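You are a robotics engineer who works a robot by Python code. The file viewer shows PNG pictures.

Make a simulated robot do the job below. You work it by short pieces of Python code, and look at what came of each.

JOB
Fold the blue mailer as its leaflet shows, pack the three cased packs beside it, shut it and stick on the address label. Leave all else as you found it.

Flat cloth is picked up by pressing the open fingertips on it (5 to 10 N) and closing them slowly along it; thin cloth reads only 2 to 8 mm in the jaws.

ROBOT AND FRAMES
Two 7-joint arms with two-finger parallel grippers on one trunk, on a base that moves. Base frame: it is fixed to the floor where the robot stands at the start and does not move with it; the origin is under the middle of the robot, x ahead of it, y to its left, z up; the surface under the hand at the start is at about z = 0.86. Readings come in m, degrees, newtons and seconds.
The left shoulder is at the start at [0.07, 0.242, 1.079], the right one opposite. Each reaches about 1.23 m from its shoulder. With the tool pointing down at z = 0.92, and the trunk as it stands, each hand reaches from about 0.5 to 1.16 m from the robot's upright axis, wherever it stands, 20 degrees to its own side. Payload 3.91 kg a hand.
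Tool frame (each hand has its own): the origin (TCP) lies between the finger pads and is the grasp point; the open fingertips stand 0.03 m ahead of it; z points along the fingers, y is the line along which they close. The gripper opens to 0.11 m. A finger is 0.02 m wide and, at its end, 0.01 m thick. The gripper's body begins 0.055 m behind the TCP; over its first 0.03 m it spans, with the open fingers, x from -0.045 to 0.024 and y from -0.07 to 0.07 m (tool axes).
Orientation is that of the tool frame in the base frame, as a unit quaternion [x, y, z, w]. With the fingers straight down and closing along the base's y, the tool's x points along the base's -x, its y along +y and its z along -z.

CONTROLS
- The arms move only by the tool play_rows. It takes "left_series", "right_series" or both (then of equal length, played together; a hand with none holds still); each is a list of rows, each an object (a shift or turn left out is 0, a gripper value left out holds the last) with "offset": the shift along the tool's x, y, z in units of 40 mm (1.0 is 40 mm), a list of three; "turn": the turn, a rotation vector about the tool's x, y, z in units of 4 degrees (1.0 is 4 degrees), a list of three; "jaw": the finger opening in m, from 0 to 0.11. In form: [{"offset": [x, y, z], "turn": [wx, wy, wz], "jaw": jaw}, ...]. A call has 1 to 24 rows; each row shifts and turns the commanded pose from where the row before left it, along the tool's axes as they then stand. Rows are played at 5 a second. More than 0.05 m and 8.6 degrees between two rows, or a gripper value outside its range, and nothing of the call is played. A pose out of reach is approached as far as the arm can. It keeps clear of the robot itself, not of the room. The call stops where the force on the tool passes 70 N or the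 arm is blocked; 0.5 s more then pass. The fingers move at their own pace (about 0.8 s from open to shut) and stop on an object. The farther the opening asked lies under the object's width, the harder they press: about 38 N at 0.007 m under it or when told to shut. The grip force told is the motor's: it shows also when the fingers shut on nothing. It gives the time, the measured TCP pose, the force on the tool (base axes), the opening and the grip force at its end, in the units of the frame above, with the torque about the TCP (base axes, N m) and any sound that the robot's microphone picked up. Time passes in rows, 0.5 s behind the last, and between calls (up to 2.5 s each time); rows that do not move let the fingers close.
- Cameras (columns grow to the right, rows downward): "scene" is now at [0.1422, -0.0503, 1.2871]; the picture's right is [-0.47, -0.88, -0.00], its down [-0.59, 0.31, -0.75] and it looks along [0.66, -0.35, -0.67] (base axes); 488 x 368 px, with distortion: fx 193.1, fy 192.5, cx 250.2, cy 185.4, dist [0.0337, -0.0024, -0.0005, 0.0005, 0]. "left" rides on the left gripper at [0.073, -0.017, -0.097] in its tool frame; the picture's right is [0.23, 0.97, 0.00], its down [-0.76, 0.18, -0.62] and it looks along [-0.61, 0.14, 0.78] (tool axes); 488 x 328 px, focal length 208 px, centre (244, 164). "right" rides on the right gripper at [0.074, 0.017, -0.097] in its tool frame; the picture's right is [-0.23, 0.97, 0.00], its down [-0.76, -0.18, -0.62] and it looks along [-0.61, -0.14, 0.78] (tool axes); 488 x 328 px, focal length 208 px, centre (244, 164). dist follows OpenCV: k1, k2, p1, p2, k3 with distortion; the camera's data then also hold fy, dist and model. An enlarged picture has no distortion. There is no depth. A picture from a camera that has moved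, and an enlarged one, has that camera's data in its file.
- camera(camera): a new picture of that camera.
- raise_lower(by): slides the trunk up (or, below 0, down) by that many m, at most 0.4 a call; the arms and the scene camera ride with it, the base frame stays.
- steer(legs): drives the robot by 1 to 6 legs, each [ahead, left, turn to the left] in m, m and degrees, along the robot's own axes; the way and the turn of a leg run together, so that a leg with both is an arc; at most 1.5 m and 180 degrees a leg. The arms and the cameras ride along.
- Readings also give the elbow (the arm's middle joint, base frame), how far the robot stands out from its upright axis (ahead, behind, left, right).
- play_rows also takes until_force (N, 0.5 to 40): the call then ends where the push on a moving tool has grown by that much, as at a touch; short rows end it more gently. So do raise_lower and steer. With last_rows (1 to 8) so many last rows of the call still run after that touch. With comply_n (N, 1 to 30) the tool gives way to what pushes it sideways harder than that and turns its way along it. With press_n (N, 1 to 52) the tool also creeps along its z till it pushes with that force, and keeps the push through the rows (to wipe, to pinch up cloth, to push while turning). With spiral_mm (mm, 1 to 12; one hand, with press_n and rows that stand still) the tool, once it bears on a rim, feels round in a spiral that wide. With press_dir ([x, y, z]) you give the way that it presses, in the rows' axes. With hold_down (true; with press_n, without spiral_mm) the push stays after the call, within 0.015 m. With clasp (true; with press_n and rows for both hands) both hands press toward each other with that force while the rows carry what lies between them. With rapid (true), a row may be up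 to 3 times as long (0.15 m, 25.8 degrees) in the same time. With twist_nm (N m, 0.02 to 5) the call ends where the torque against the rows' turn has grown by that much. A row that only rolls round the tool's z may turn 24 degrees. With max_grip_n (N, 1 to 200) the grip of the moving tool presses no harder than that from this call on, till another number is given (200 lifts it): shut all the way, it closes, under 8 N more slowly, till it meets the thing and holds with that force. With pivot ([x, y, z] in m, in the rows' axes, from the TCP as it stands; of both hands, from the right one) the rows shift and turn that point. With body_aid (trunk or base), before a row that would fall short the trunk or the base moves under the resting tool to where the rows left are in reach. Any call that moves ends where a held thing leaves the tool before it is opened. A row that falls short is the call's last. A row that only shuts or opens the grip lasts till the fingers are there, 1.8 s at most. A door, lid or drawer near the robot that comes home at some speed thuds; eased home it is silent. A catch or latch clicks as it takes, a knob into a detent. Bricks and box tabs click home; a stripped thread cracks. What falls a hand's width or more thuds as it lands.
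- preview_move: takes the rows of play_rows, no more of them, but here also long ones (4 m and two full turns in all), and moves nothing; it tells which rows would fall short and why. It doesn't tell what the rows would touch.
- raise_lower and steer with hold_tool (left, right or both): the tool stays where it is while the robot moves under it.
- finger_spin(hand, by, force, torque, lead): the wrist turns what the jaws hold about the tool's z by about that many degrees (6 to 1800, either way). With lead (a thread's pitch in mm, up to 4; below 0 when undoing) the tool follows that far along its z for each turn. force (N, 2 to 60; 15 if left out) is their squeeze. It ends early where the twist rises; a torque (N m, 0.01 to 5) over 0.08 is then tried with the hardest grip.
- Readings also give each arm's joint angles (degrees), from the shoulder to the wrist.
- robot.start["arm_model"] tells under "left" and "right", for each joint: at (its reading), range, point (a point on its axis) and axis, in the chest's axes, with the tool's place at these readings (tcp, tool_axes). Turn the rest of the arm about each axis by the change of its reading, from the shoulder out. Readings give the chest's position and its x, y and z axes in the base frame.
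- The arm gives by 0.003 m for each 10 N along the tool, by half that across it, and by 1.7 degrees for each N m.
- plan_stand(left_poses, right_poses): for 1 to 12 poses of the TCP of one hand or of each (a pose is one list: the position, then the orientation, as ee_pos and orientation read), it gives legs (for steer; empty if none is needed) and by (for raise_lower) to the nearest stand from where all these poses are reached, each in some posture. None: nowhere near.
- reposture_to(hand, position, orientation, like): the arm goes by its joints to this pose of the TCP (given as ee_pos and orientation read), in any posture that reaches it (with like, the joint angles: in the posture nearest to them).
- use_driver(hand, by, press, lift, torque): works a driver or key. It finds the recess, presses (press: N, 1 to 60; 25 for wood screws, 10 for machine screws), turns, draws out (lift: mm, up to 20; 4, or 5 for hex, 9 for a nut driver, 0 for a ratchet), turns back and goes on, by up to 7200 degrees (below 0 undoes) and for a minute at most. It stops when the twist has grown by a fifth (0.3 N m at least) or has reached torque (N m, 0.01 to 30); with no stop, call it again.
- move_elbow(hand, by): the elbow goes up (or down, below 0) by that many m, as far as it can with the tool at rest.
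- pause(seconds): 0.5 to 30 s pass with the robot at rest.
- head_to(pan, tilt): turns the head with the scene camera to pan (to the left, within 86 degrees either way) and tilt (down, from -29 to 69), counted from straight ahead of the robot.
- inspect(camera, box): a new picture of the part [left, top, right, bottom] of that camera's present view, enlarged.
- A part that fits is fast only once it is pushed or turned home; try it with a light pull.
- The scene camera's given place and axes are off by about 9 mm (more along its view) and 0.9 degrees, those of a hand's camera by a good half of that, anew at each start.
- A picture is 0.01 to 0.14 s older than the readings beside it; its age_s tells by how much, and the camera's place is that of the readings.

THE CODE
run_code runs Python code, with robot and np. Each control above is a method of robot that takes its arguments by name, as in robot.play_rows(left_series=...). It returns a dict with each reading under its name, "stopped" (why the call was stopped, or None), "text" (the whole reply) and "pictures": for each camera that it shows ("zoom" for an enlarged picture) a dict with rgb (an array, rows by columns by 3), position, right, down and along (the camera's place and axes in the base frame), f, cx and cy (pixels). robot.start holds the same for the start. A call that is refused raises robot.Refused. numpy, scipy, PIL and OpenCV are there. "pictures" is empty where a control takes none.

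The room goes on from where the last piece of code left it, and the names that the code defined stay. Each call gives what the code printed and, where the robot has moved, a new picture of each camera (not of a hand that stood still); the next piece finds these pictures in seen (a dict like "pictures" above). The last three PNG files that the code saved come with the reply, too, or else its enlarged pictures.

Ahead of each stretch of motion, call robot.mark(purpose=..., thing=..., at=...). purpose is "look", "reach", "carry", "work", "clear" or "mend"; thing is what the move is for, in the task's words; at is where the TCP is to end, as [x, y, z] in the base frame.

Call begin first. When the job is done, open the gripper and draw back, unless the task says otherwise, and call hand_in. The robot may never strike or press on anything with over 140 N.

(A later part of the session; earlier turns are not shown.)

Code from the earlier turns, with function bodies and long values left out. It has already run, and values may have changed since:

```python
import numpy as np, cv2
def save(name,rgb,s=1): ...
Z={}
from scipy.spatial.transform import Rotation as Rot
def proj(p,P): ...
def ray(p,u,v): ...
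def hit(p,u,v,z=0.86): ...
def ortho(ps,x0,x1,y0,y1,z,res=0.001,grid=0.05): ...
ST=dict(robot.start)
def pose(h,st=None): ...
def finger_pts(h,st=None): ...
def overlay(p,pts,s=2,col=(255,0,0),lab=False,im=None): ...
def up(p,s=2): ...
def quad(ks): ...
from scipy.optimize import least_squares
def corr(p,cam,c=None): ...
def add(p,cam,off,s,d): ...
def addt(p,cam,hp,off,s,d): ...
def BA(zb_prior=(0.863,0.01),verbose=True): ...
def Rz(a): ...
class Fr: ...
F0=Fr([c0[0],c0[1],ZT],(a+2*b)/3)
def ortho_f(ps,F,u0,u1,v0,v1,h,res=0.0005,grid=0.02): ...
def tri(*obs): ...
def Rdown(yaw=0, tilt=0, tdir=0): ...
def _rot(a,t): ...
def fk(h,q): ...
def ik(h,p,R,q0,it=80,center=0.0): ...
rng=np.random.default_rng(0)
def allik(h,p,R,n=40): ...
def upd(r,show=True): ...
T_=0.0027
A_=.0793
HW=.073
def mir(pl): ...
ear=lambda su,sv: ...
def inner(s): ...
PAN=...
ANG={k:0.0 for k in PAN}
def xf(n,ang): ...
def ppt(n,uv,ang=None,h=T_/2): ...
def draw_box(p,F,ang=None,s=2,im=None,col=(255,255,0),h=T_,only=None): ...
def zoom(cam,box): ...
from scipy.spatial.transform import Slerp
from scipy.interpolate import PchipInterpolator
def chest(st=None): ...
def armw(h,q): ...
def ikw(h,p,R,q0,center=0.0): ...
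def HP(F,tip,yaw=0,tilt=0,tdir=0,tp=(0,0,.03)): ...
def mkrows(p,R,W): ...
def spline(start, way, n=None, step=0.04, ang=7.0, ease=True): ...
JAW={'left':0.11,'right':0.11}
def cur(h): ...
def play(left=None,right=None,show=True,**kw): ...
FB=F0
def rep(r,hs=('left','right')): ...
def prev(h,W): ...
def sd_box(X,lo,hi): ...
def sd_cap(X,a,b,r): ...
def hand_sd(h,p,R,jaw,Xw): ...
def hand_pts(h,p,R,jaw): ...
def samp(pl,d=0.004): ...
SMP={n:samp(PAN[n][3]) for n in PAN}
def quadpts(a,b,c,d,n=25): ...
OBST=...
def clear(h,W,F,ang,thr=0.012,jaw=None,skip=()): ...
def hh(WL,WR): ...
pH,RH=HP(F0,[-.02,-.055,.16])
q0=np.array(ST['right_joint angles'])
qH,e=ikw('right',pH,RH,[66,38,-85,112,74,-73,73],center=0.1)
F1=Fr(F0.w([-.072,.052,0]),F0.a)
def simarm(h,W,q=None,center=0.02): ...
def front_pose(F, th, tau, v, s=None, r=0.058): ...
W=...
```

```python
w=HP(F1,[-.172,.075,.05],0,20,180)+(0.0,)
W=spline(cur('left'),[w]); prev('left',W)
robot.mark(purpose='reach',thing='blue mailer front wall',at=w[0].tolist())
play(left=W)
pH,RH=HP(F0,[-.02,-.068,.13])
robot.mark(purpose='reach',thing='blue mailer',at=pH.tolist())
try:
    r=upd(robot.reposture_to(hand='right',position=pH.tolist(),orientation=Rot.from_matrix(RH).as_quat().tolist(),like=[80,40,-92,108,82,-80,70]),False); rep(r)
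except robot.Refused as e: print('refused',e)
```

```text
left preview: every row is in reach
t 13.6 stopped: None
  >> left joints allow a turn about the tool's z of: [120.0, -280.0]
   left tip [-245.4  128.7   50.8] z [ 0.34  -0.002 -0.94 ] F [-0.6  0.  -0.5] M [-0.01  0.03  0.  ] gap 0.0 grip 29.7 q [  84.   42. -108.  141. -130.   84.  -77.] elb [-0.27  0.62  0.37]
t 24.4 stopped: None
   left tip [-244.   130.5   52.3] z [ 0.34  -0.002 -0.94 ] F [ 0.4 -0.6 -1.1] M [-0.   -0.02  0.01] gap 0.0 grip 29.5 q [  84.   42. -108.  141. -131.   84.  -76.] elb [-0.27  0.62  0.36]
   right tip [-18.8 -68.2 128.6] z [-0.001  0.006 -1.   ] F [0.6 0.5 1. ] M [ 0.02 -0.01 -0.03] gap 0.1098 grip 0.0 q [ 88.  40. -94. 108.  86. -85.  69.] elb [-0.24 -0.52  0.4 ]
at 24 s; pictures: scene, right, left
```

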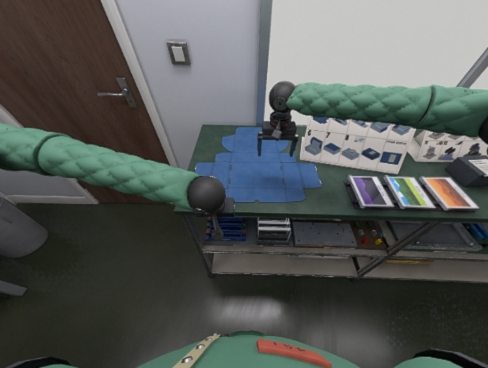

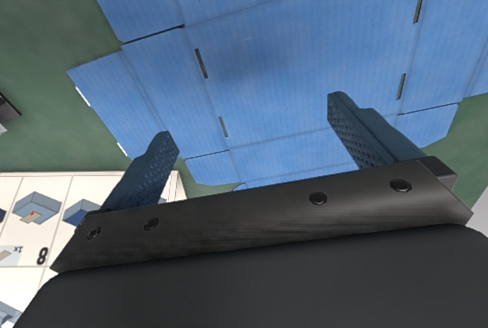

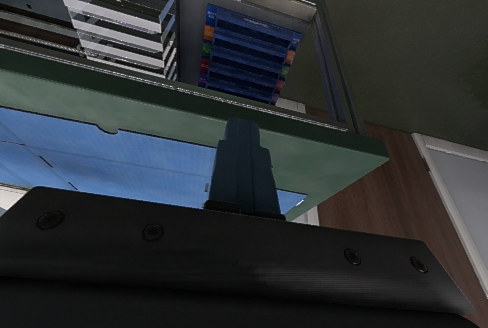

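```python
S3=dict(seen); ST3=dict(ST)
w=HP(F0,[-.02,-.068,T_+.005])+(0.06,)
robot.mark(purpose='reach',thing='blue mailer',at=HP(F0,[-.02,-.068,T_])[0].tolist())
play(right=spline(cur('right'),[w],step=0.035))
def still(h,n): return [pose(h)]*n
r=play(right=still('right',3),press_n=10,hold_down=True); print(r['text'])
```

```text
t 26.4 stopped: None
  >> right joints allow a turn about the tool's z of: [100.0, -240.0]
   right tip [-22.1 -68.7   8.9] z [-0.002 -0.    -1.   ] F [0.7 0.3 0. ] M [ 0.   -0.01 -0.01] gap 0.06 grip 0.1 q [ 81.  39. -99. 105.  79. -78.  69.] elb [-0.24 -0.51  0.35]
t 27.3 stopped: None
   left_mean force: [0.0, -0.05, 0.1]
   right_mean force: [-0.01, -0.1, 3.32]
  >> right joints allow a turn about the tool's z of: [100.0, -240.0]
   right tip [-21.6 -68.6   3.2] z [-0.002  0.002 -1.   ] F [ 0.6  1.1 10.3] M [ 0.    0.03 -0.07] gap 0.0597 grip 0.0 q [ 81.  38. -99. 105.  79. -78.  69.] elb [-0.24 -0.51  0.34]
t: 27.3
left_ee_pos: [0.439, 0.2746, 0.9389]
left_orientation: [0.122, 0.977, -0.022, 0.172]
left_contact_force: [1.2, -0.4, 0.0]
left_mean force: [0.0, -0.05, 0.1]
left_moment: [0.02, -0.04, -0.02]
left_finger_gap: 0.0
left_grasp_force: 29.3
left_joint angles: [83.9, 41.8, -108.1, 141.0, -130.5, 84.2, -76.2]
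left_elbow: [0.5462, 0.7518, 1.2241]
right_ee_pos: [0.6173, 0.0236, 0.8932]
right_orientation: [0.124, 0.992, 0.001, -0.001]
right_contact_force: [0.8, 0.9, 10.3]
right_mean force: [-0.01, -0.1, 3.32]
right_still pressing with: 10
right_moment: [0.01, 0.03, -0.07]
right_finger_gap: 0.0597
right_grasp_force: 0.0
right_joint angles: [80.7, 38.5, -98.8, 104.9, 78.6, -77.7, 69.1]
right_elbow: [0.2986, -0.3481, 1.2007]
right joints allow a turn about the tool's z of: [100.0, -240.0]
trunk travel left (down, up): [-0.723, 0.217]
robot x, y, heading: [-0.0682, 0.3019, -13.3]
stands out: [0.791, 0.27, 0.666, 0.635]
chest position: [-0.0602, 0.3, 1.2789]
chest axes: [[0.9728, -0.2315, -0.0086], [0.2315, 0.9728, -0.0002], [0.0084, -0.0018, 1.0]]
head pan, tilt: [0.0, 48.0]
at 27 s; pictures: scene, right
```

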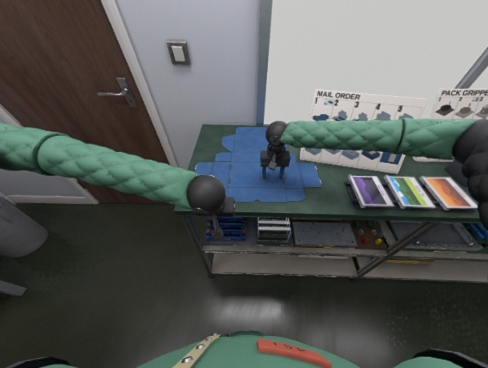

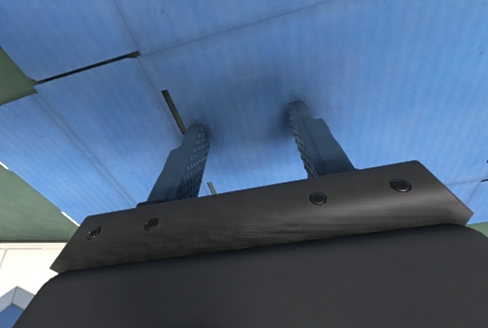

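```python
CMD={'left':HP(F1,[-.172,.075,.05],0,20,180),'right':HP(F0,[-.0212,-.0678,0.0])}
def cur(h): p,R=CMD[h]; return (p,R,JAW[h])
def still(h,n): return [CMD[h]]*n
def resync(h):
    p,R=pose(h); f=np.array(ST[h+'_contact_force']); fl=R.T@f
    CMD[h]=(p-R@(fl*[.00015,.00015,.0003])*(np.linalg.norm(f)>2),R)
def play(left=None,right=None,show=True,**kw):
    a={}; n=max(len(x) for x in(left,right) if x is not None); hs=[]
    for h,W in(('left',left),('right',right)):
        if W is not None:
            W=list(W)+[W[-1]]*(n-len(W)); a[h+'_series']=mkrows(*CMD[h],W); hs.append((h,W))
    for i in range(0,n,24):
        r=robot.play_rows(**{k:v[i:i+24] for k,v in a.items()},**kw); upd(r,False)
        if r['stopped']: break
    for h,W in hs:
        for w in W:
            if len(w)>2 and w[2] is not None: JAW[h]=w[2]
        CMD[h]=(W[-1][0].copy(),W[-1][1].copy())
        if r['stopped']: resync(h)
        elif 'press_n' in kw:
            p,R=CMD[h]; d=R@np.array(kw.get('press_dir',[0,0,1.])); d/=np.linalg.norm(d)
            c=R.T@d; k=np.sum(c*c*[.00015,.00015,.0003]); f=max(0,-np.array(ST[h+'_contact_force'])@d)
            CMD[h]=(p+d*((pose(h)[0]-p)@d+k*f),R)
    if show:
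        rep(r,[h for h,W in hs])
        for h,W in hs: print('   meas-cmd',h,(FB.R.T@(pose(h)[0]-CMD[h][0])*1e3).round(1),'deg %.2f'%np.degrees(Rot.from_matrix(pose(h)[1].T@CMD[h][1]).magnitude()))
    return r
def prev(h,W):
    if len(W)>24: W=[W[i] for i in np.linspace(0,len(W)-1,24).astype(int)]
    print(h,'preview:',robot.preview_move(**{h+'_series':mkrows(*CMD[h],W)})['text'][:600])
w=HP(F1,[-.0212,-.0678,0.0])
robot.mark(purpose='carry',thing='blue mailer',at=(w[0]+[0,0,.003]).tolist())
r=play(right=spline(cur('right'),[w],step=0.012),press_n=10,hold_down=True)
Z['a']=zoom('scene',[170,125,325,230])
save('a.png',draw_box(corr(Z['a'],'scene'),F1,s=3))
```

```text
t 29.6 stopped: None
  >> right joints allow a turn about the tool's z of: [100.0, -250.0]
   right tip [-93.4 -18.3   3.3] z [ 0.002  0.    -1.   ] F [ 2.1 -2.2  9.9] M [-0.1  -0.06  0.05] gap 0.0597 grip 0.1 q [ 79.  36. -99. 113.  75. -80.  79.] elb [-0.23 -0.49  0.33]
   meas-cmd right [-0.3 -2.5  3. ] deg 0.16
at 30 s; pictures: scene, right, a.png
```

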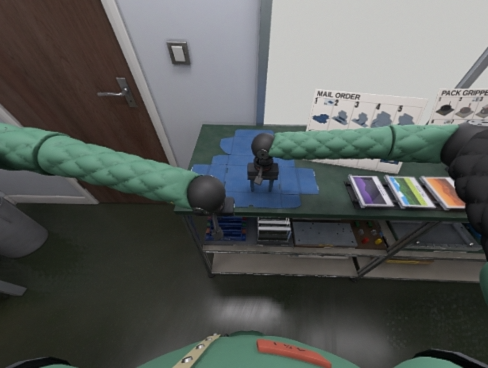

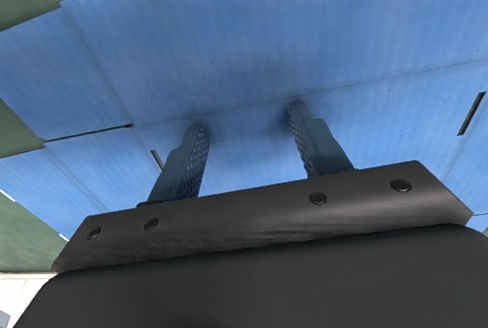

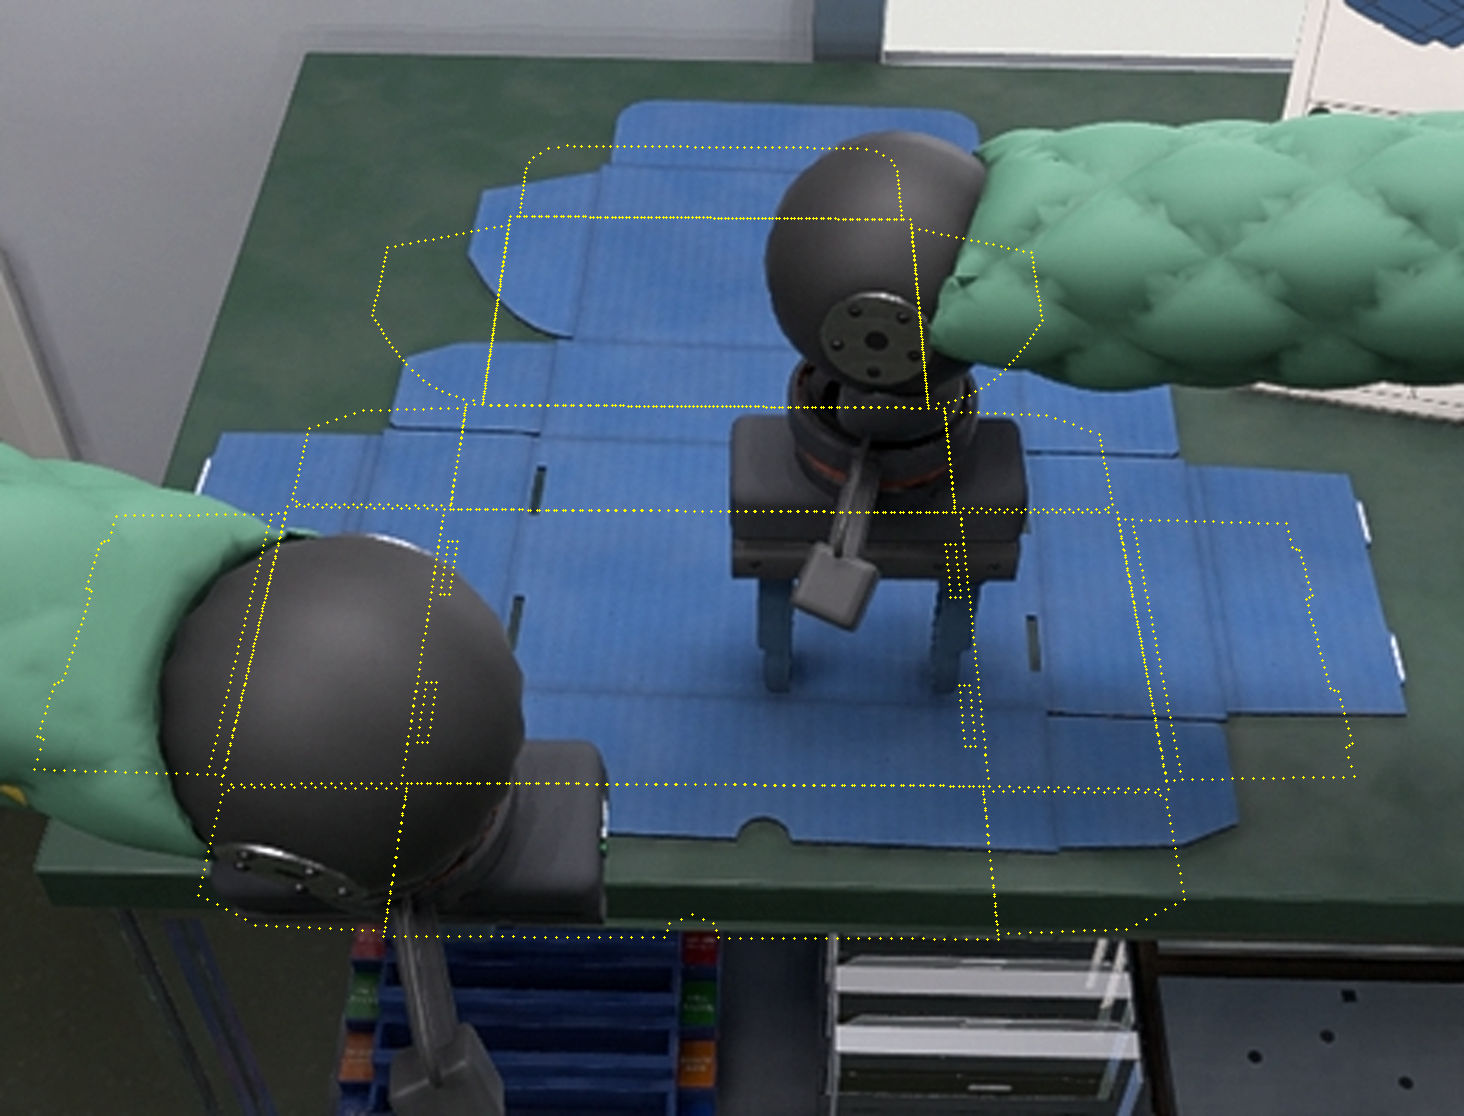

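```python
def fit(obs,F,ang,free=('u','v','a'),prior=None):
    # obs: (corrected pic, panel, (u,v), h, (px,py))
    ang=dict(ang); x0=np.array([0.0 if k in('u','v','a','z') else ang[k] for k in free])
    def un(x):
        d=dict(zip(free,x)); G=Fr(F.w([d.get('u',0)/1e3,d.get('v',0)/1e3,d.get('z',0)/1e3]),F.a+np.radians(d.get('a',0)))
        a=dict(ang); a.update({k:v for k,v in d.items() if k in PAN}); return G,a
    def res(x):
        G,a=un(x); r=[]
        for p,n,uv,h,px in obs:
            X=G.w(ppt(n,uv,a,h)); r+=list((proj(p,X)-px)*np.linalg.norm(X-p['position'])/p['f']*1e3)
        return np.r_[r,(x-x0)*0.01]
    o=least_squares(res,x0); G,a=un(o.x)
    print('fit',dict(zip(free,o.x.round(1))),'rms mm %.2f'%np.sqrt(np.mean(o.fun**2)),'in F0',(F0.l(G.c)*1e3).round(1),round(np.degrees(G.a-F0.a),2)); return G,a
def ob(p,cam,s,L,off=(0,0),h=T_):
    q=corr(p,cam); return [(q,n,uv,h,(np.array(px,float)-off)/s) for n,uv,px in L]
O=ob(Z['a'],'scene',3,[('iR',(.0735,-.272),(1347,475)),('iR',(-.0735,-.272),(1406,713)),('iL',(.0735,.272),(221,433)),('eFR',(-.134,-.1925),(1238,822)),('wL',(.278,.1735),(483,192)),('floor',(.042,.1144),(539,490)),('floor',(-.042,-.1144),(1033,643)),('front',(-.1523,-.118),(1058,848))])
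F1,_=fit(O,F0,ANG); FB=F1
Z['b']=zoom('right',[100,40,340,200]); Z['c']=zoom('left',[0,80,320,230])
save('a.png',draw_box(corr(Z['a'],'scene'),F1,s=3))
save('b.png',np.hstack([draw_box(corr(Z['b'],'right'),F1),draw_box(corr(Z['c'],'left'),F1)]))
print(F1.l(pose('right')[0]))
```

```text
fit {'u': np.float64(-26.1), 'v': np.float64(18.3), 'a': np.float64(-2.5)} rms mm 0.60 in F0 [-26.1  18.3   0. ] -2.47
[-0.06571273 -0.03946476  0.0333    ]
at 30 s; pictures: a.png, b.png
```

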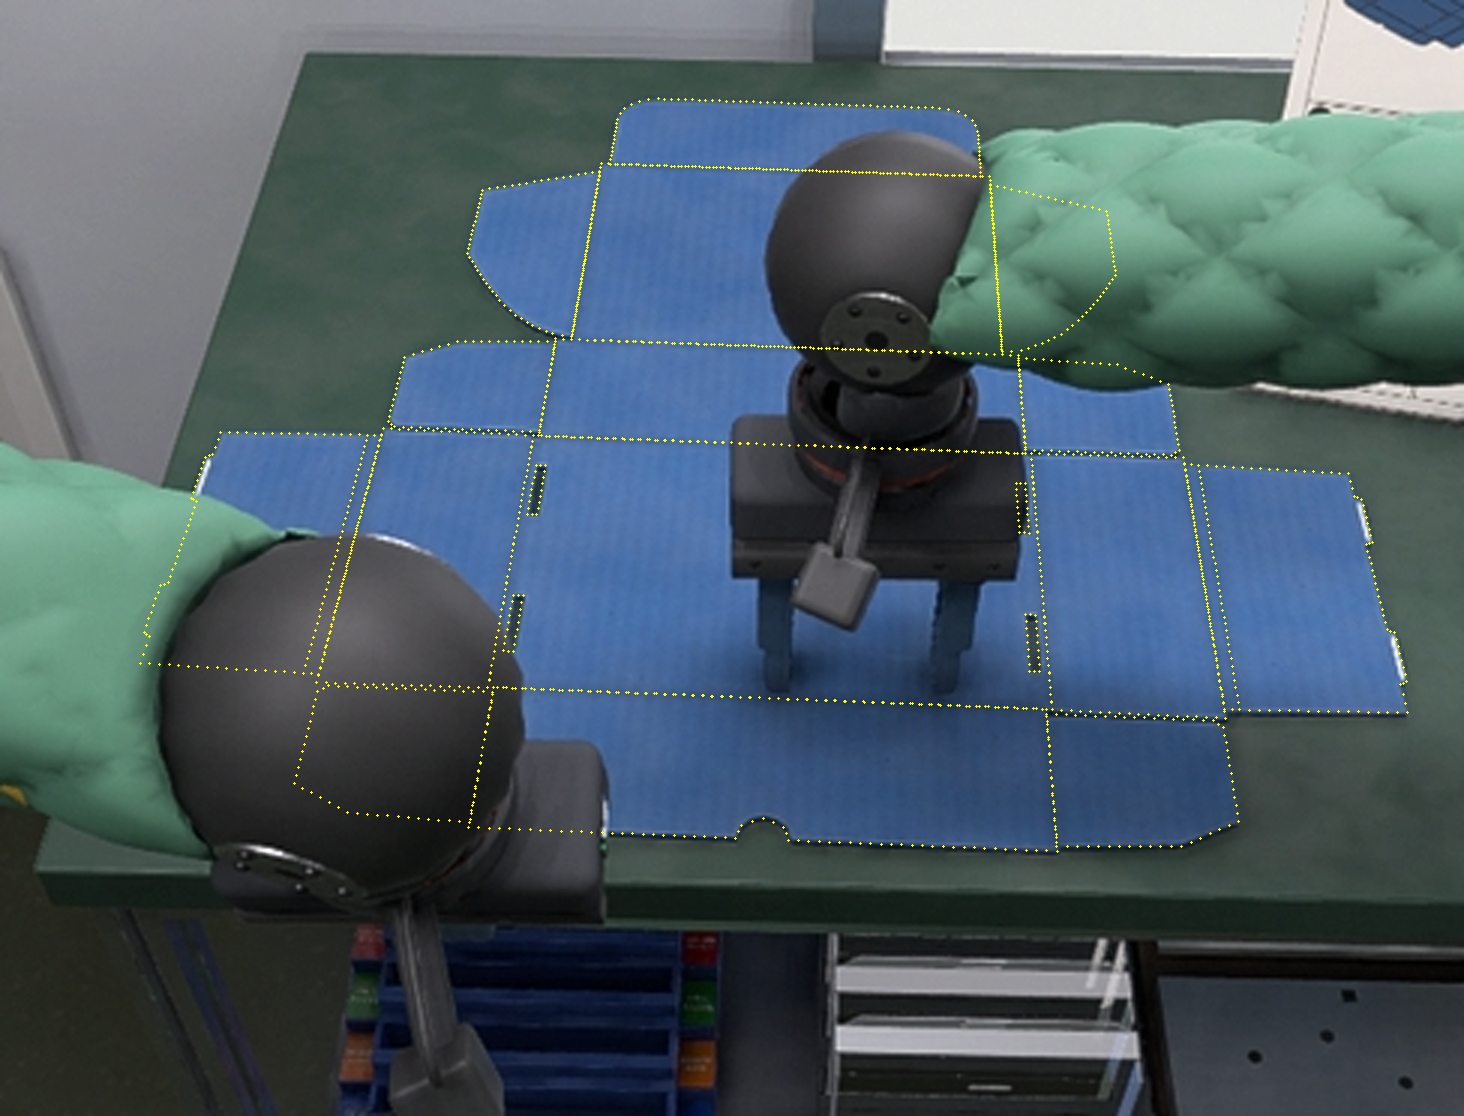

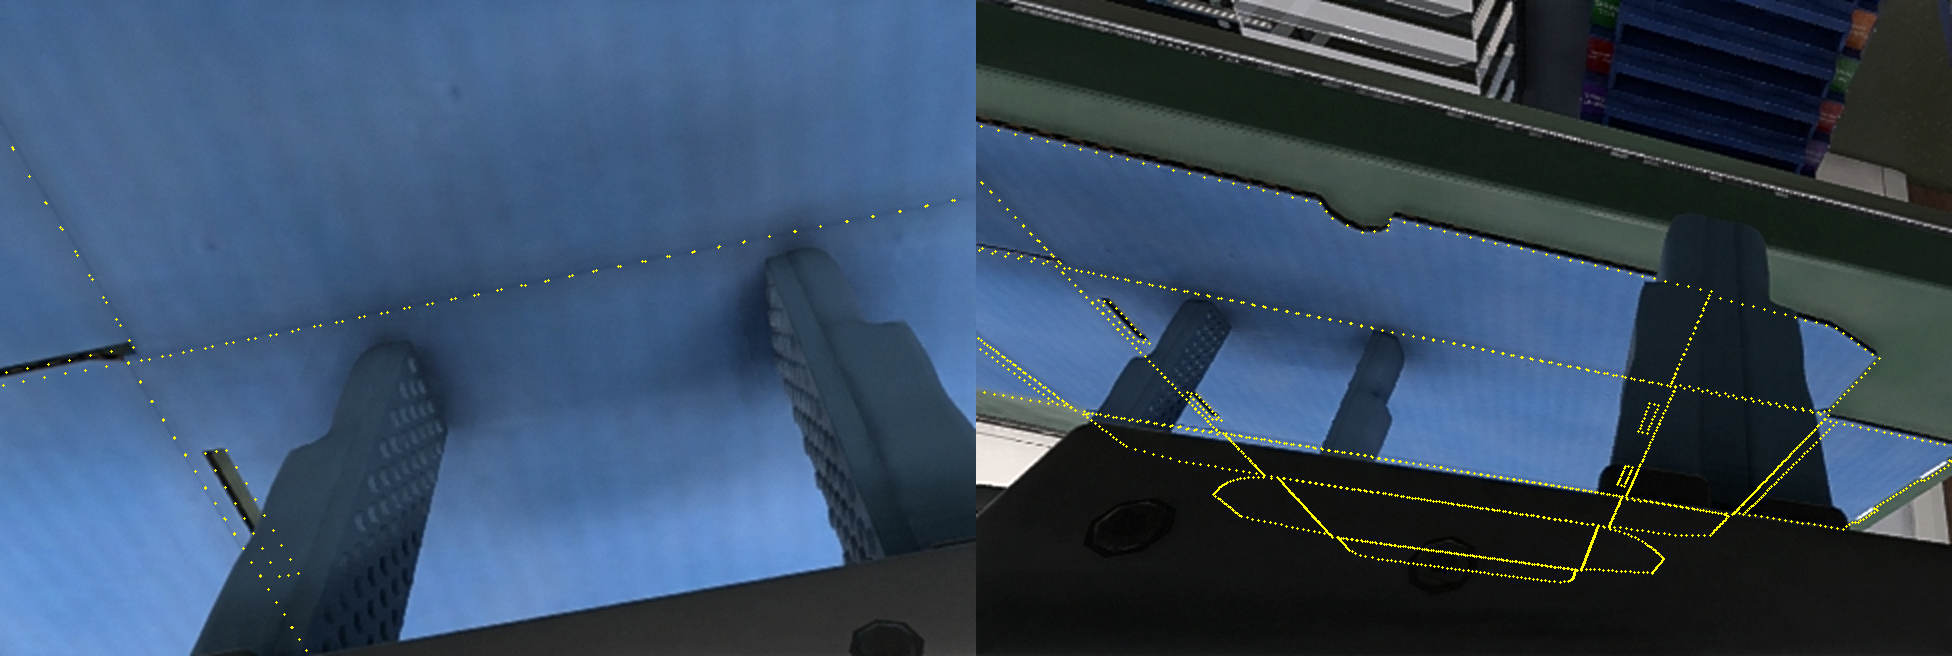

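```python
VW=0.088
w=HP(F1,[-.1523-.005,VW,.004],0,1,0,tp=(-.01,0,.03))+(0.0,)
w0=HP(F1,[-.1523-.012,VW,.022],0,5,180,tp=(-.01,0,.03))+(0.0,)
WH=cur('right'); print('hand-hand',[hh(HP(F1,[-A_-HW*np.cos(np.radians(t)),VW,HW*np.sin(np.radians(t))],0,1,0,tp=(-.01,0,.03))+(0.0,),WH) for t in(0,30,60,85)])
robot.mark(purpose='work',thing='blue mailer (hold it down)',at=list(ST['right_ee_pos']))
play(right=still('right',2),press_n=24,hold_down=True)
robot.mark(purpose='reach',thing='blue mailer front wall',at=w[0].tolist())
W=spline(cur('left'),[w0,w],step=0.025); prev('left',W)
play(left=W)
r=play(left=still('left',2),press_n=2); rep(r)
Z['c']=zoom('left',[120,90,330,220]); Z['b']=zoom('right',[330,0,488,120])
save('a.png',np.hstack([draw_box(corr(Z['c'],'left'),F1),draw_box(corr(Z['b'],'right'),F1)]))
```

```text
hand-hand [22, 14, 17, 13]
t 30.2 stopped: None
   left_mean force: [-0.15, -0.18, 0.02]
   right_mean force: [3.14, -3.93, 18.36]
  >> right joints allow a turn about the tool's z of: [100.0, -250.0]
   right tip [-65.7 -39.4   3.2] z [ 0.004  0.001 -1.   ] F [ 4.6 -3.  22. ] M [ 0.04 -0.09 -0.02] gap 0.0597 grip 0.1 q [ 79.  36. -99. 113.  75. -80.  79.] elb [-0.18 -0.52  0.33]
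   meas-cmd right [-0.3 -2.5  6.6] deg 0.25
left preview: every row is in reach
t 32.2 stopped: None
  >> left joints allow a turn about the tool's z of: [80.0, -280.0]
   left tip [-168.6   90.     5.1] z [-0.018 -0.005 -1.   ] F [ 0.  -0.4 -0.2] M [-0.01  0.04 -0.01] gap 0.0 grip 29.6 q [  83.   39. -105.  124. -106.   77.  -96.] elb [-0.26  0.57  0.35]
   meas-cmd left [-1.2  2.1  0.9] deg 0.32
t 32.9 stopped: None
   left_mean force: [-0.22, -0.23, -0.16]
   right_mean force: [1.75, -3.84, 24.63]
  >> left joints allow a turn about the tool's z of: [80.0, -280.0]
   left tip [-168.6   89.8    4.1] z [-0.018 -0.005 -1.   ] F [ 0.1 -0.3  0.5] M [0.01 0.01 0.01] gap 0.0 grip 29.5 q [  83.   39. -105.  124. -106.   77.  -96.] elb [-0.26  0.57  0.35]
   meas-cmd left [-1.3  2.   0.2] deg 0.32
t 32.9 stopped: None
   left_mean force: [-0.22, -0.23, -0.16]
   right_mean force: [1.75, -3.84, 24.63]
  >> left joints allow a turn about the tool's z of: [80.0, -280.0]
   left tip [-168.6   89.8    4.1] z [-0.018 -0.005 -1.   ] F [ 0.1 -0.3  0.5] M [0.01 0.01 0.01] gap 0.0 grip 29.5 q [  83.   39. -105.  124. -106.   77.  -96.] elb [-0.26  0.57  0.35]
   right tip [-65.8 -39.4   3.2] z [ 0.002  0.    -1.   ] F [ 2.5 -2.7 24.1] M [ 0.   -0.05 -0.01] gap 0.0597 grip 0.1 q [ 79.  36. -99. 113.  75. -80.  79.] elb [-0.18 -0.52  0.33]
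at 33 s; pictures: scene, left, a.png
```

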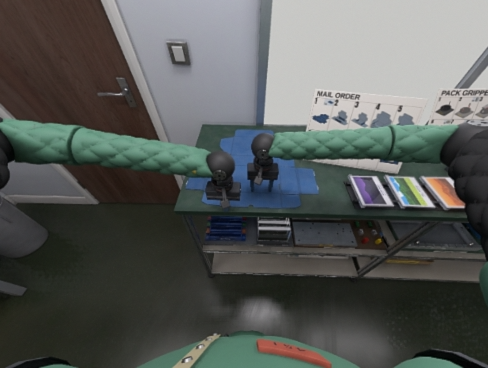

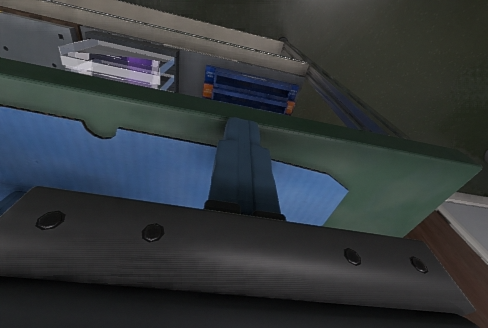

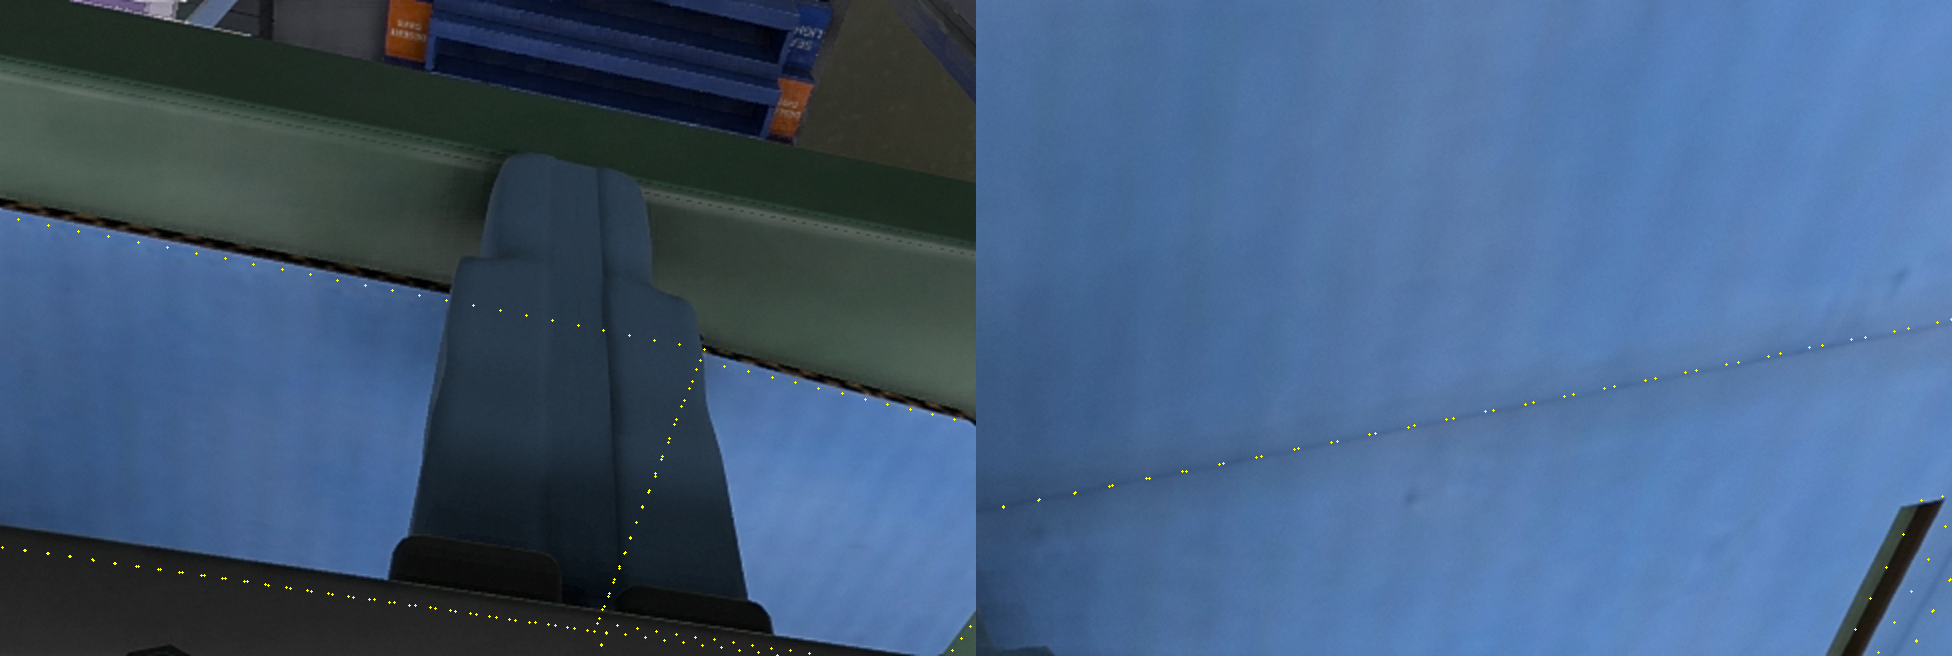

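```python
def shifted(h,d,F=None):
    p,R=CMD[h]; return (p+(F or FB).R@np.array(d,float),R,None)
W=[shifted('left',[0.001,0,-.0017]),shifted('left',[0.002,0,-.0034])]+[shifted('left',[0.002,0,-.0034])]*4
r=play(left=W,press_n=2)
```

```text
t 34.3 stopped: None
   left_mean force: [-2.05, 0.14, 2.26]
   right_mean force: [2.7, -3.37, 24.47]
  >> left joints allow a turn about the tool's z of: [80.0, -280.0]
   left tip [-167.1   90.1    0.4] z [-0.02  -0.003 -1.   ] F [-1.6 -0.7  1.9] M [ 0.02  0.03 -0.01] gap 0.0 grip 29.0 q [  82.   39. -106.  124. -106.   76.  -96.] elb [-0.26  0.57  0.35]
   meas-cmd left [-1.7  2.1  0.6] deg 0.28
at 34 s; pictures: scene, left
```

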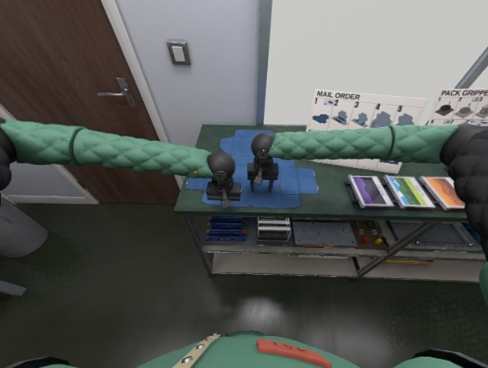

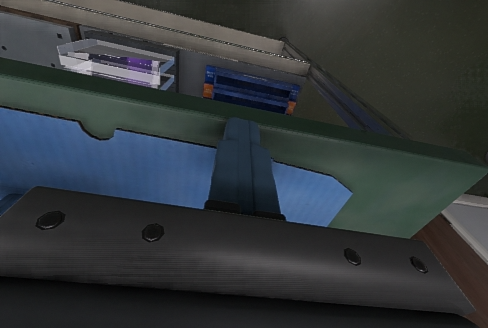

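```python
def tdir(h,d): 
    v=CMD[h][1].T@(FB.R@np.array(d,float)); return [float(x) for x in v/np.linalg.norm(v)]
robot.mark(purpose='work',thing='blue mailer front wall',at=HP(F1,[-A_-.017,VW,.073])[0].tolist())
W=[shifted('left',[0.0015,0,.0006]),shifted('left',[0.003,0,.0006])]+[shifted('left',[0.003,0,.0006])]*4
r=play(left=W,press_n=4,press_dir=tdir('left',[1,0,0]),hold_down=True)
```

```text
t 35.7 stopped: None
   left_mean force: [-0.43, 0.27, 0.31]
   right_mean force: [2.01, -3.67, 24.91]
  >> left joints allow a turn about the tool's z of: [80.0, -290.0]
   left tip [-162.2   89.    -0.5] z [-0.022 -0.003 -1.   ] F [-3.5  0.2 -0.4] M [0.02 0.12 0.  ] gap 0.0 grip 29.7 q [  82.   39. -105.  123. -106.   76.  -97.] elb [-0.26  0.57  0.35]
   meas-cmd left [-0.5  1.1 -0.9] deg 0.36
at 36 s; pictures: scene, left
```

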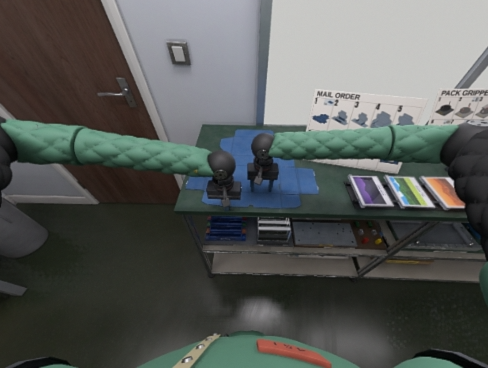

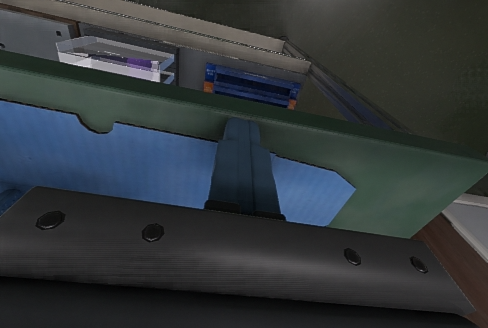

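```python
def arcshift(h,L,ths,din,th0=0.0,base=None):
    p,R=base or CMD[h]; din=np.array(din,float); W=[]
    for t in np.radians(ths):
        t0=np.radians(th0); W.append((p+FB.R@(din*L*(np.cos(t0)-np.cos(t))+np.array([0,0,L*(np.sin(t)-np.sin(t0))])),R,None))
    return W
W=arcshift('left',HW,[1.5,4,7,11,15,20,25,30,35,39,42],[1,0,0])
r=play(left=W,press_n=4.5,press_dir=tdir('left',[1,0,0]),hold_down=True)
Z['a']=zoom('scene',[185,160,305,225]); Z['b']=zoom('right',[250,0,488,150])
save('a.png',np.hstack([draw_box(corr(Z['a'],'scene'),F1,dict(front=42))[:656],draw_box(corr(Z['b'],'right'),F1,dict(front=42))]))
```

```text
t 38.3 stopped: None
  >> left joints allow a turn about the tool's z of: [70.0, -100.0]
   left tip [-135.4   89.4   48.7] z [-0.017 -0.007 -1.   ] F [-0.1  0.7  0.3] M [-0.02  0.   -0.01] gap 0.0 grip 29.0 q [  85.   39. -102.  122. -101.   79.  -99.] elb [-0.25  0.57  0.38]
   meas-cmd left [-0.   1.6 -0.6] deg 0.42
at 38 s; pictures: scene, left, a.png
```

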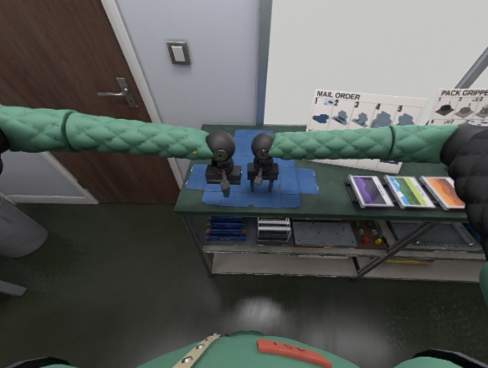

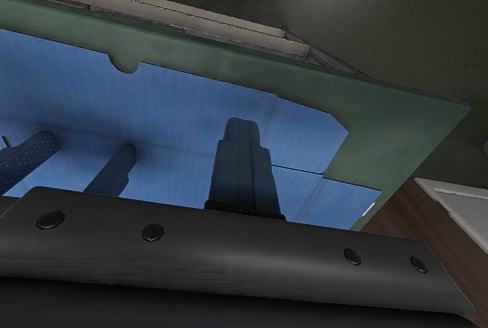

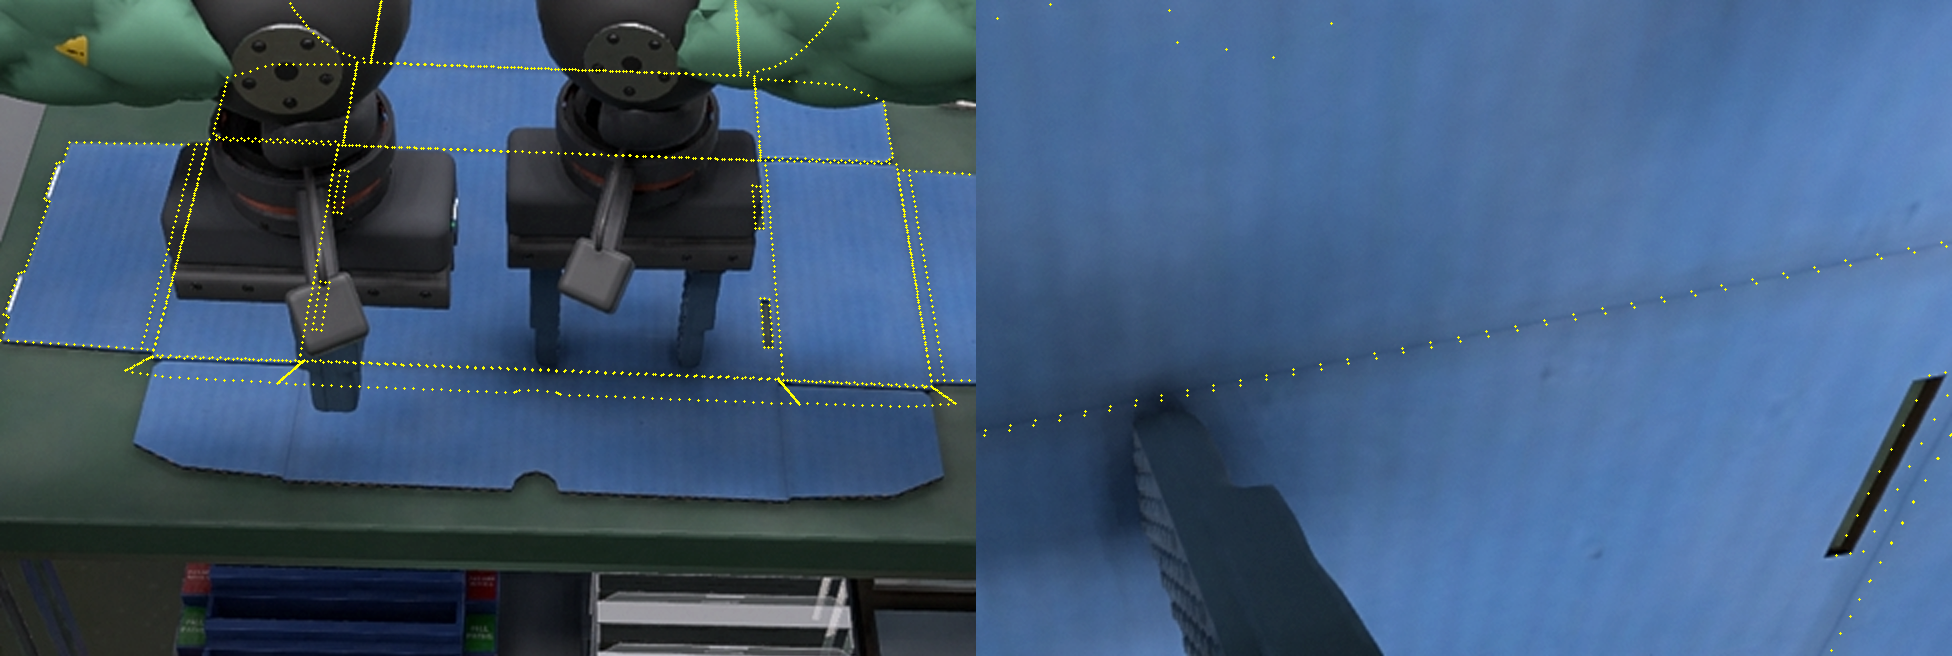

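```python
Z['c']=zoom('left',[60,30,400,220])
O=ob(Z['a'],'scene',2,[('front',(-.1523,-.118),(789,497)),('front',(-.1523,.118),(285,478)),('eFL',(-.134,.1925),(133,441)),('eFR',(-.134,-.1925),(943,476)),('floor',(-.042,-.1144),(767,323)),('iL',(.0735,.272),(68,143))])
G,a=fit(O,F1,ANG,free=('u','v','a','front','eFL','eFR'))
save('a.png',np.hstack([draw_box(corr(Z['a'],'scene'),G,a)[:656],draw_box(corr(Z['c'],'left'),G,a)]))
Z['d']=zoom('left',[90,45,170,100]); save('b.png',up(Z['d']))
```

```text
fit {'u': np.float64(0.4), 'v': np.float64(0.1), 'a': np.float64(0.2), 'front': np.float64(1.9), 'eFL': np.float64(0.4), 'eFR': np.float64(-2.7)} rms mm 0.30 in F0 [-25.7  18.3   0. ] -2.23
at 38 s; pictures: a.png, b.png
```

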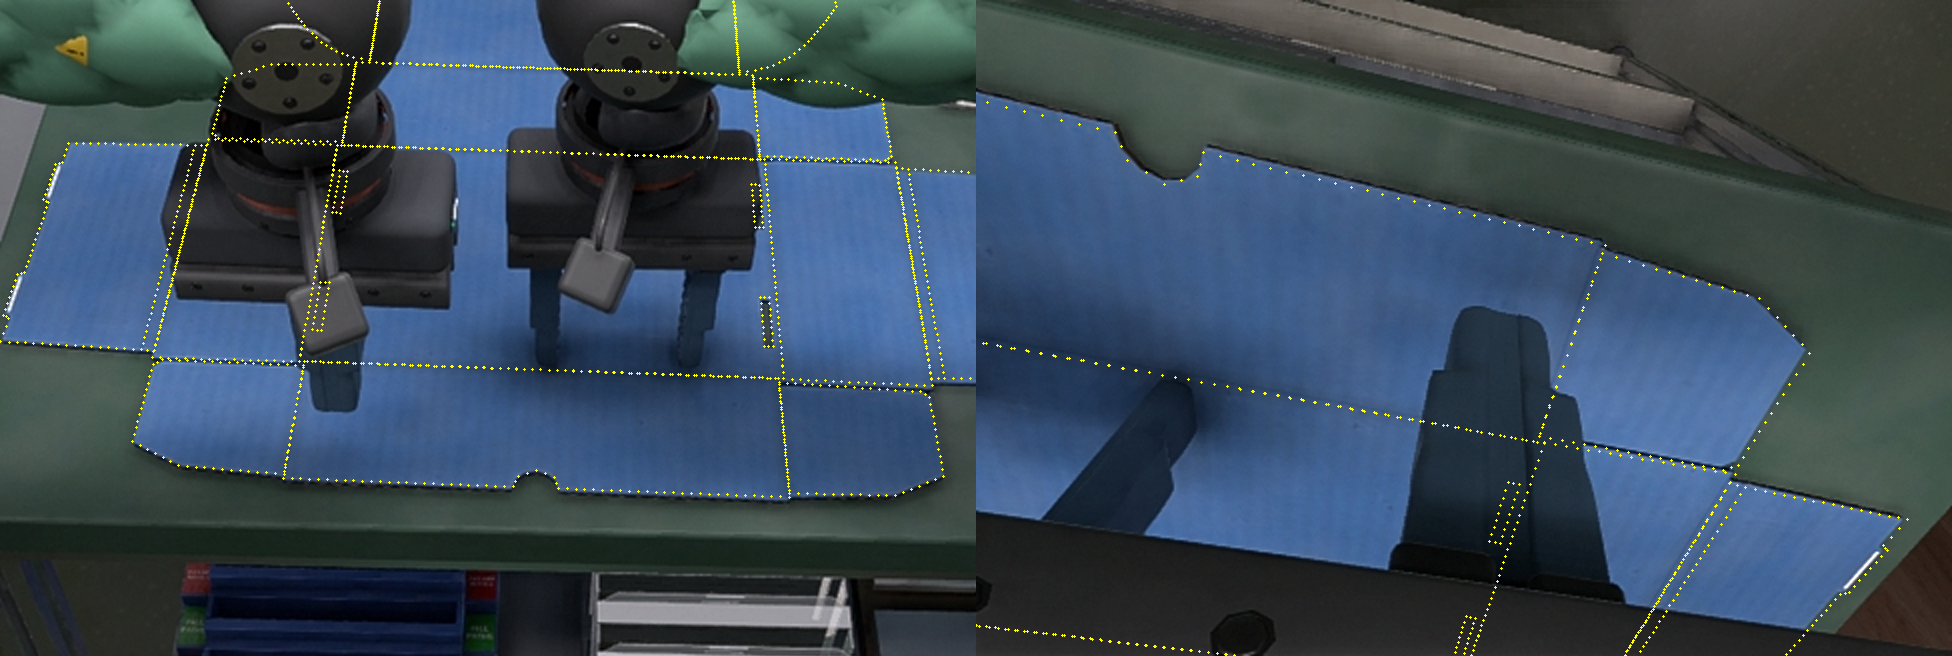

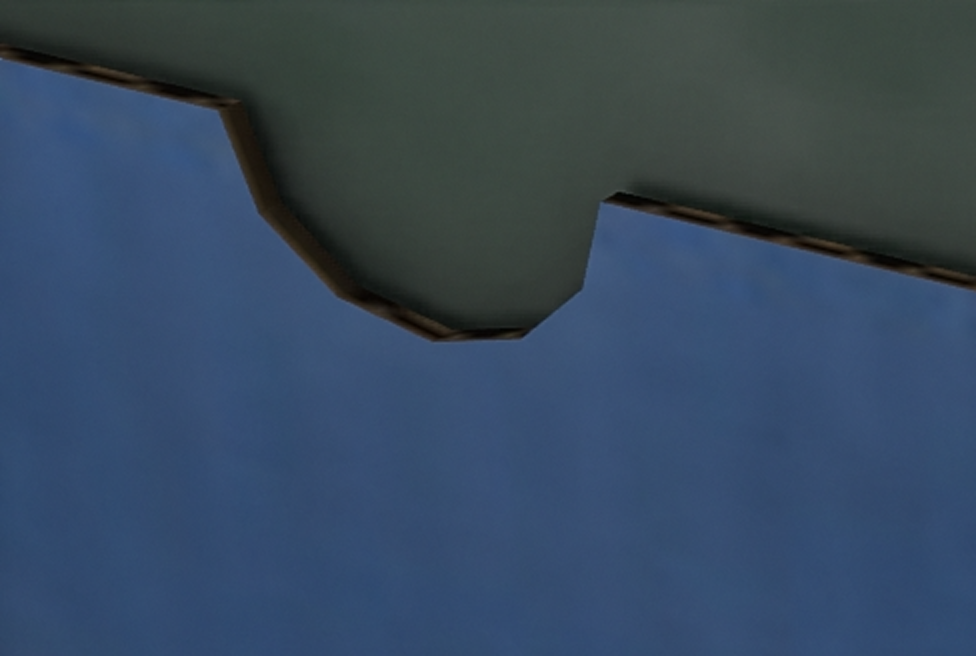

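```python
F1=G; FB=F1
robot.mark(purpose='mend',thing='blue mailer front wall',at=HP(F1,[-.1623,VW,0])[0].tolist())
play(right=still('right',3),press_n=34,hold_down=True,show=False)
w0=HP(F1,[-.1523-.007,VW,.016],0,0,0,tp=(-.01,0,.03))+(0.0,)
w=HP(F1,[-.1523-.0035,VW,.0005],0,0,0,tp=(-.01,0,.03))+(0.0,)
play(left=spline(cur('left'),[w0,w],step=0.015))
W=[shifted('left',[0.002,0,0]),shifted('left',[0.004,0,0])]+[shifted('left',[0.004,0,0])]*4
r=play(left=W,press_n=10,press_dir=tdir('left',[1,0,0]),hold_down=True); rep(r,['right'])
Z['c']=zoom('left',[170,90,320,200]); save('a.png',up(Z['c']))
```

```text
t 41.0 stopped: None
  >> left joints allow a turn about the tool's z of: [80.0, -290.0]
   left tip [-1.62e+02  9.08e+01  1.00e-01] z [-0.003 -0.005 -1.   ] F [-4.  -0.5  0.4] M [-0.02  0.11  0.  ] gap 0.0 grip 29.5 q [  82.   39. -105.  124. -107.   77.  -96.] elb [-0.26  0.57  0.35]
   meas-cmd left [ 3.9  2.9 -0.4] deg 0.33
t 42.3 stopped: None
   left_mean force: [-9.5, 3.98, 1.77]
   right_mean force: [1.81, -4.98, 34.09]
  >> left joints allow a turn about the tool's z of: [80.0, -290.0]
   left tip [-159.5   90.7    0.8] z [-0.012 -0.004 -1.   ] F [-9.   0.5  1.2] M [0.05 0.24 0.04] gap 0.0 grip 29.9 q [  82.   39. -105.  123. -106.   77.  -96.] elb [-0.25  0.57  0.35]
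   meas-cmd left [-1.4  2.8  0.3] deg 0.70
t 42.3 stopped: None
   left_mean force: [-9.5, 3.98, 1.77]
   right_mean force: [1.81, -4.98, 34.09]
  >> left joints allow a turn about the tool's z of: [80.0, -290.0]
   right tip [-65.9 -39.1   3.1] z [ 0.004 -0.001 -1.   ] F [ 2.7 -3.3 34.5] M [ 0.01 -0.05 -0.22] gap 0.0597 grip 0.1 q [ 79.  36. -98. 112.  75. -80.  80.] elb [-0.19 -0.52  0.32]
at 42 s; pictures: scene, left, a.png
```

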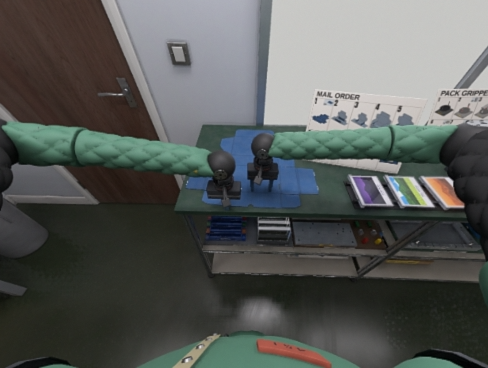

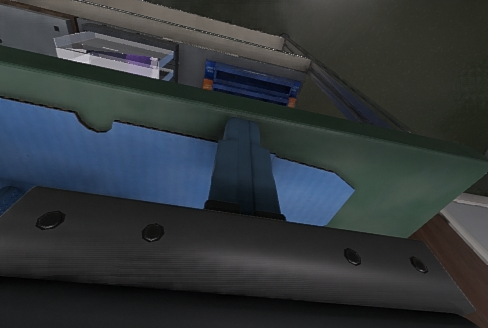

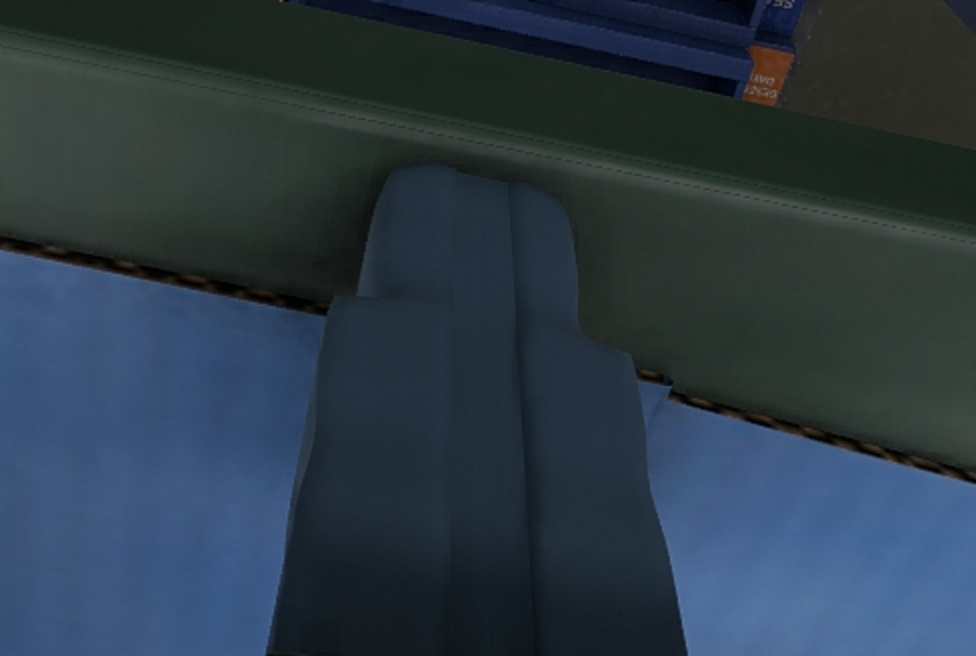

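```python
robot.mark(purpose='work',thing='blue mailer front wall',at=HP(F1,[-.152,VW,.038])[0].tolist())
W=arcshift('left',HW,[4,8,13,19,25,30,32],[1,0,0],th0=2)
r=play(left=W,press_n=8,press_dir=tdir('left',[1,0,0]),hold_down=True)
Z['a']=zoom('scene',[185,160,305,225]); Z['c']=zoom('left',[60,30,400,220])
save('a.png',np.hstack([draw_box(corr(Z['a'],'scene'),F1,dict(front=32))[:656],draw_box(corr(Z['c'],'left'),F1,dict(front=32))]))
```

```text
t 44.1 stopped: None
  >> left joints allow a turn about the tool's z of: [70.0, -280.0]
   left tip [-143.4   92.    36.2] z [-0.001 -0.006 -1.   ] F [-1.1  1.1 -0.1] M [-0.02 -0.04 -0.01] gap 0.0 grip 29.7 q [  84.   39. -102.  123. -103.   79.  -98.] elb [-0.25  0.57  0.36]
   meas-cmd left [-0.2  4.2 -0.4] deg 0.36
at 44 s; pictures: scene, left, a.png
```

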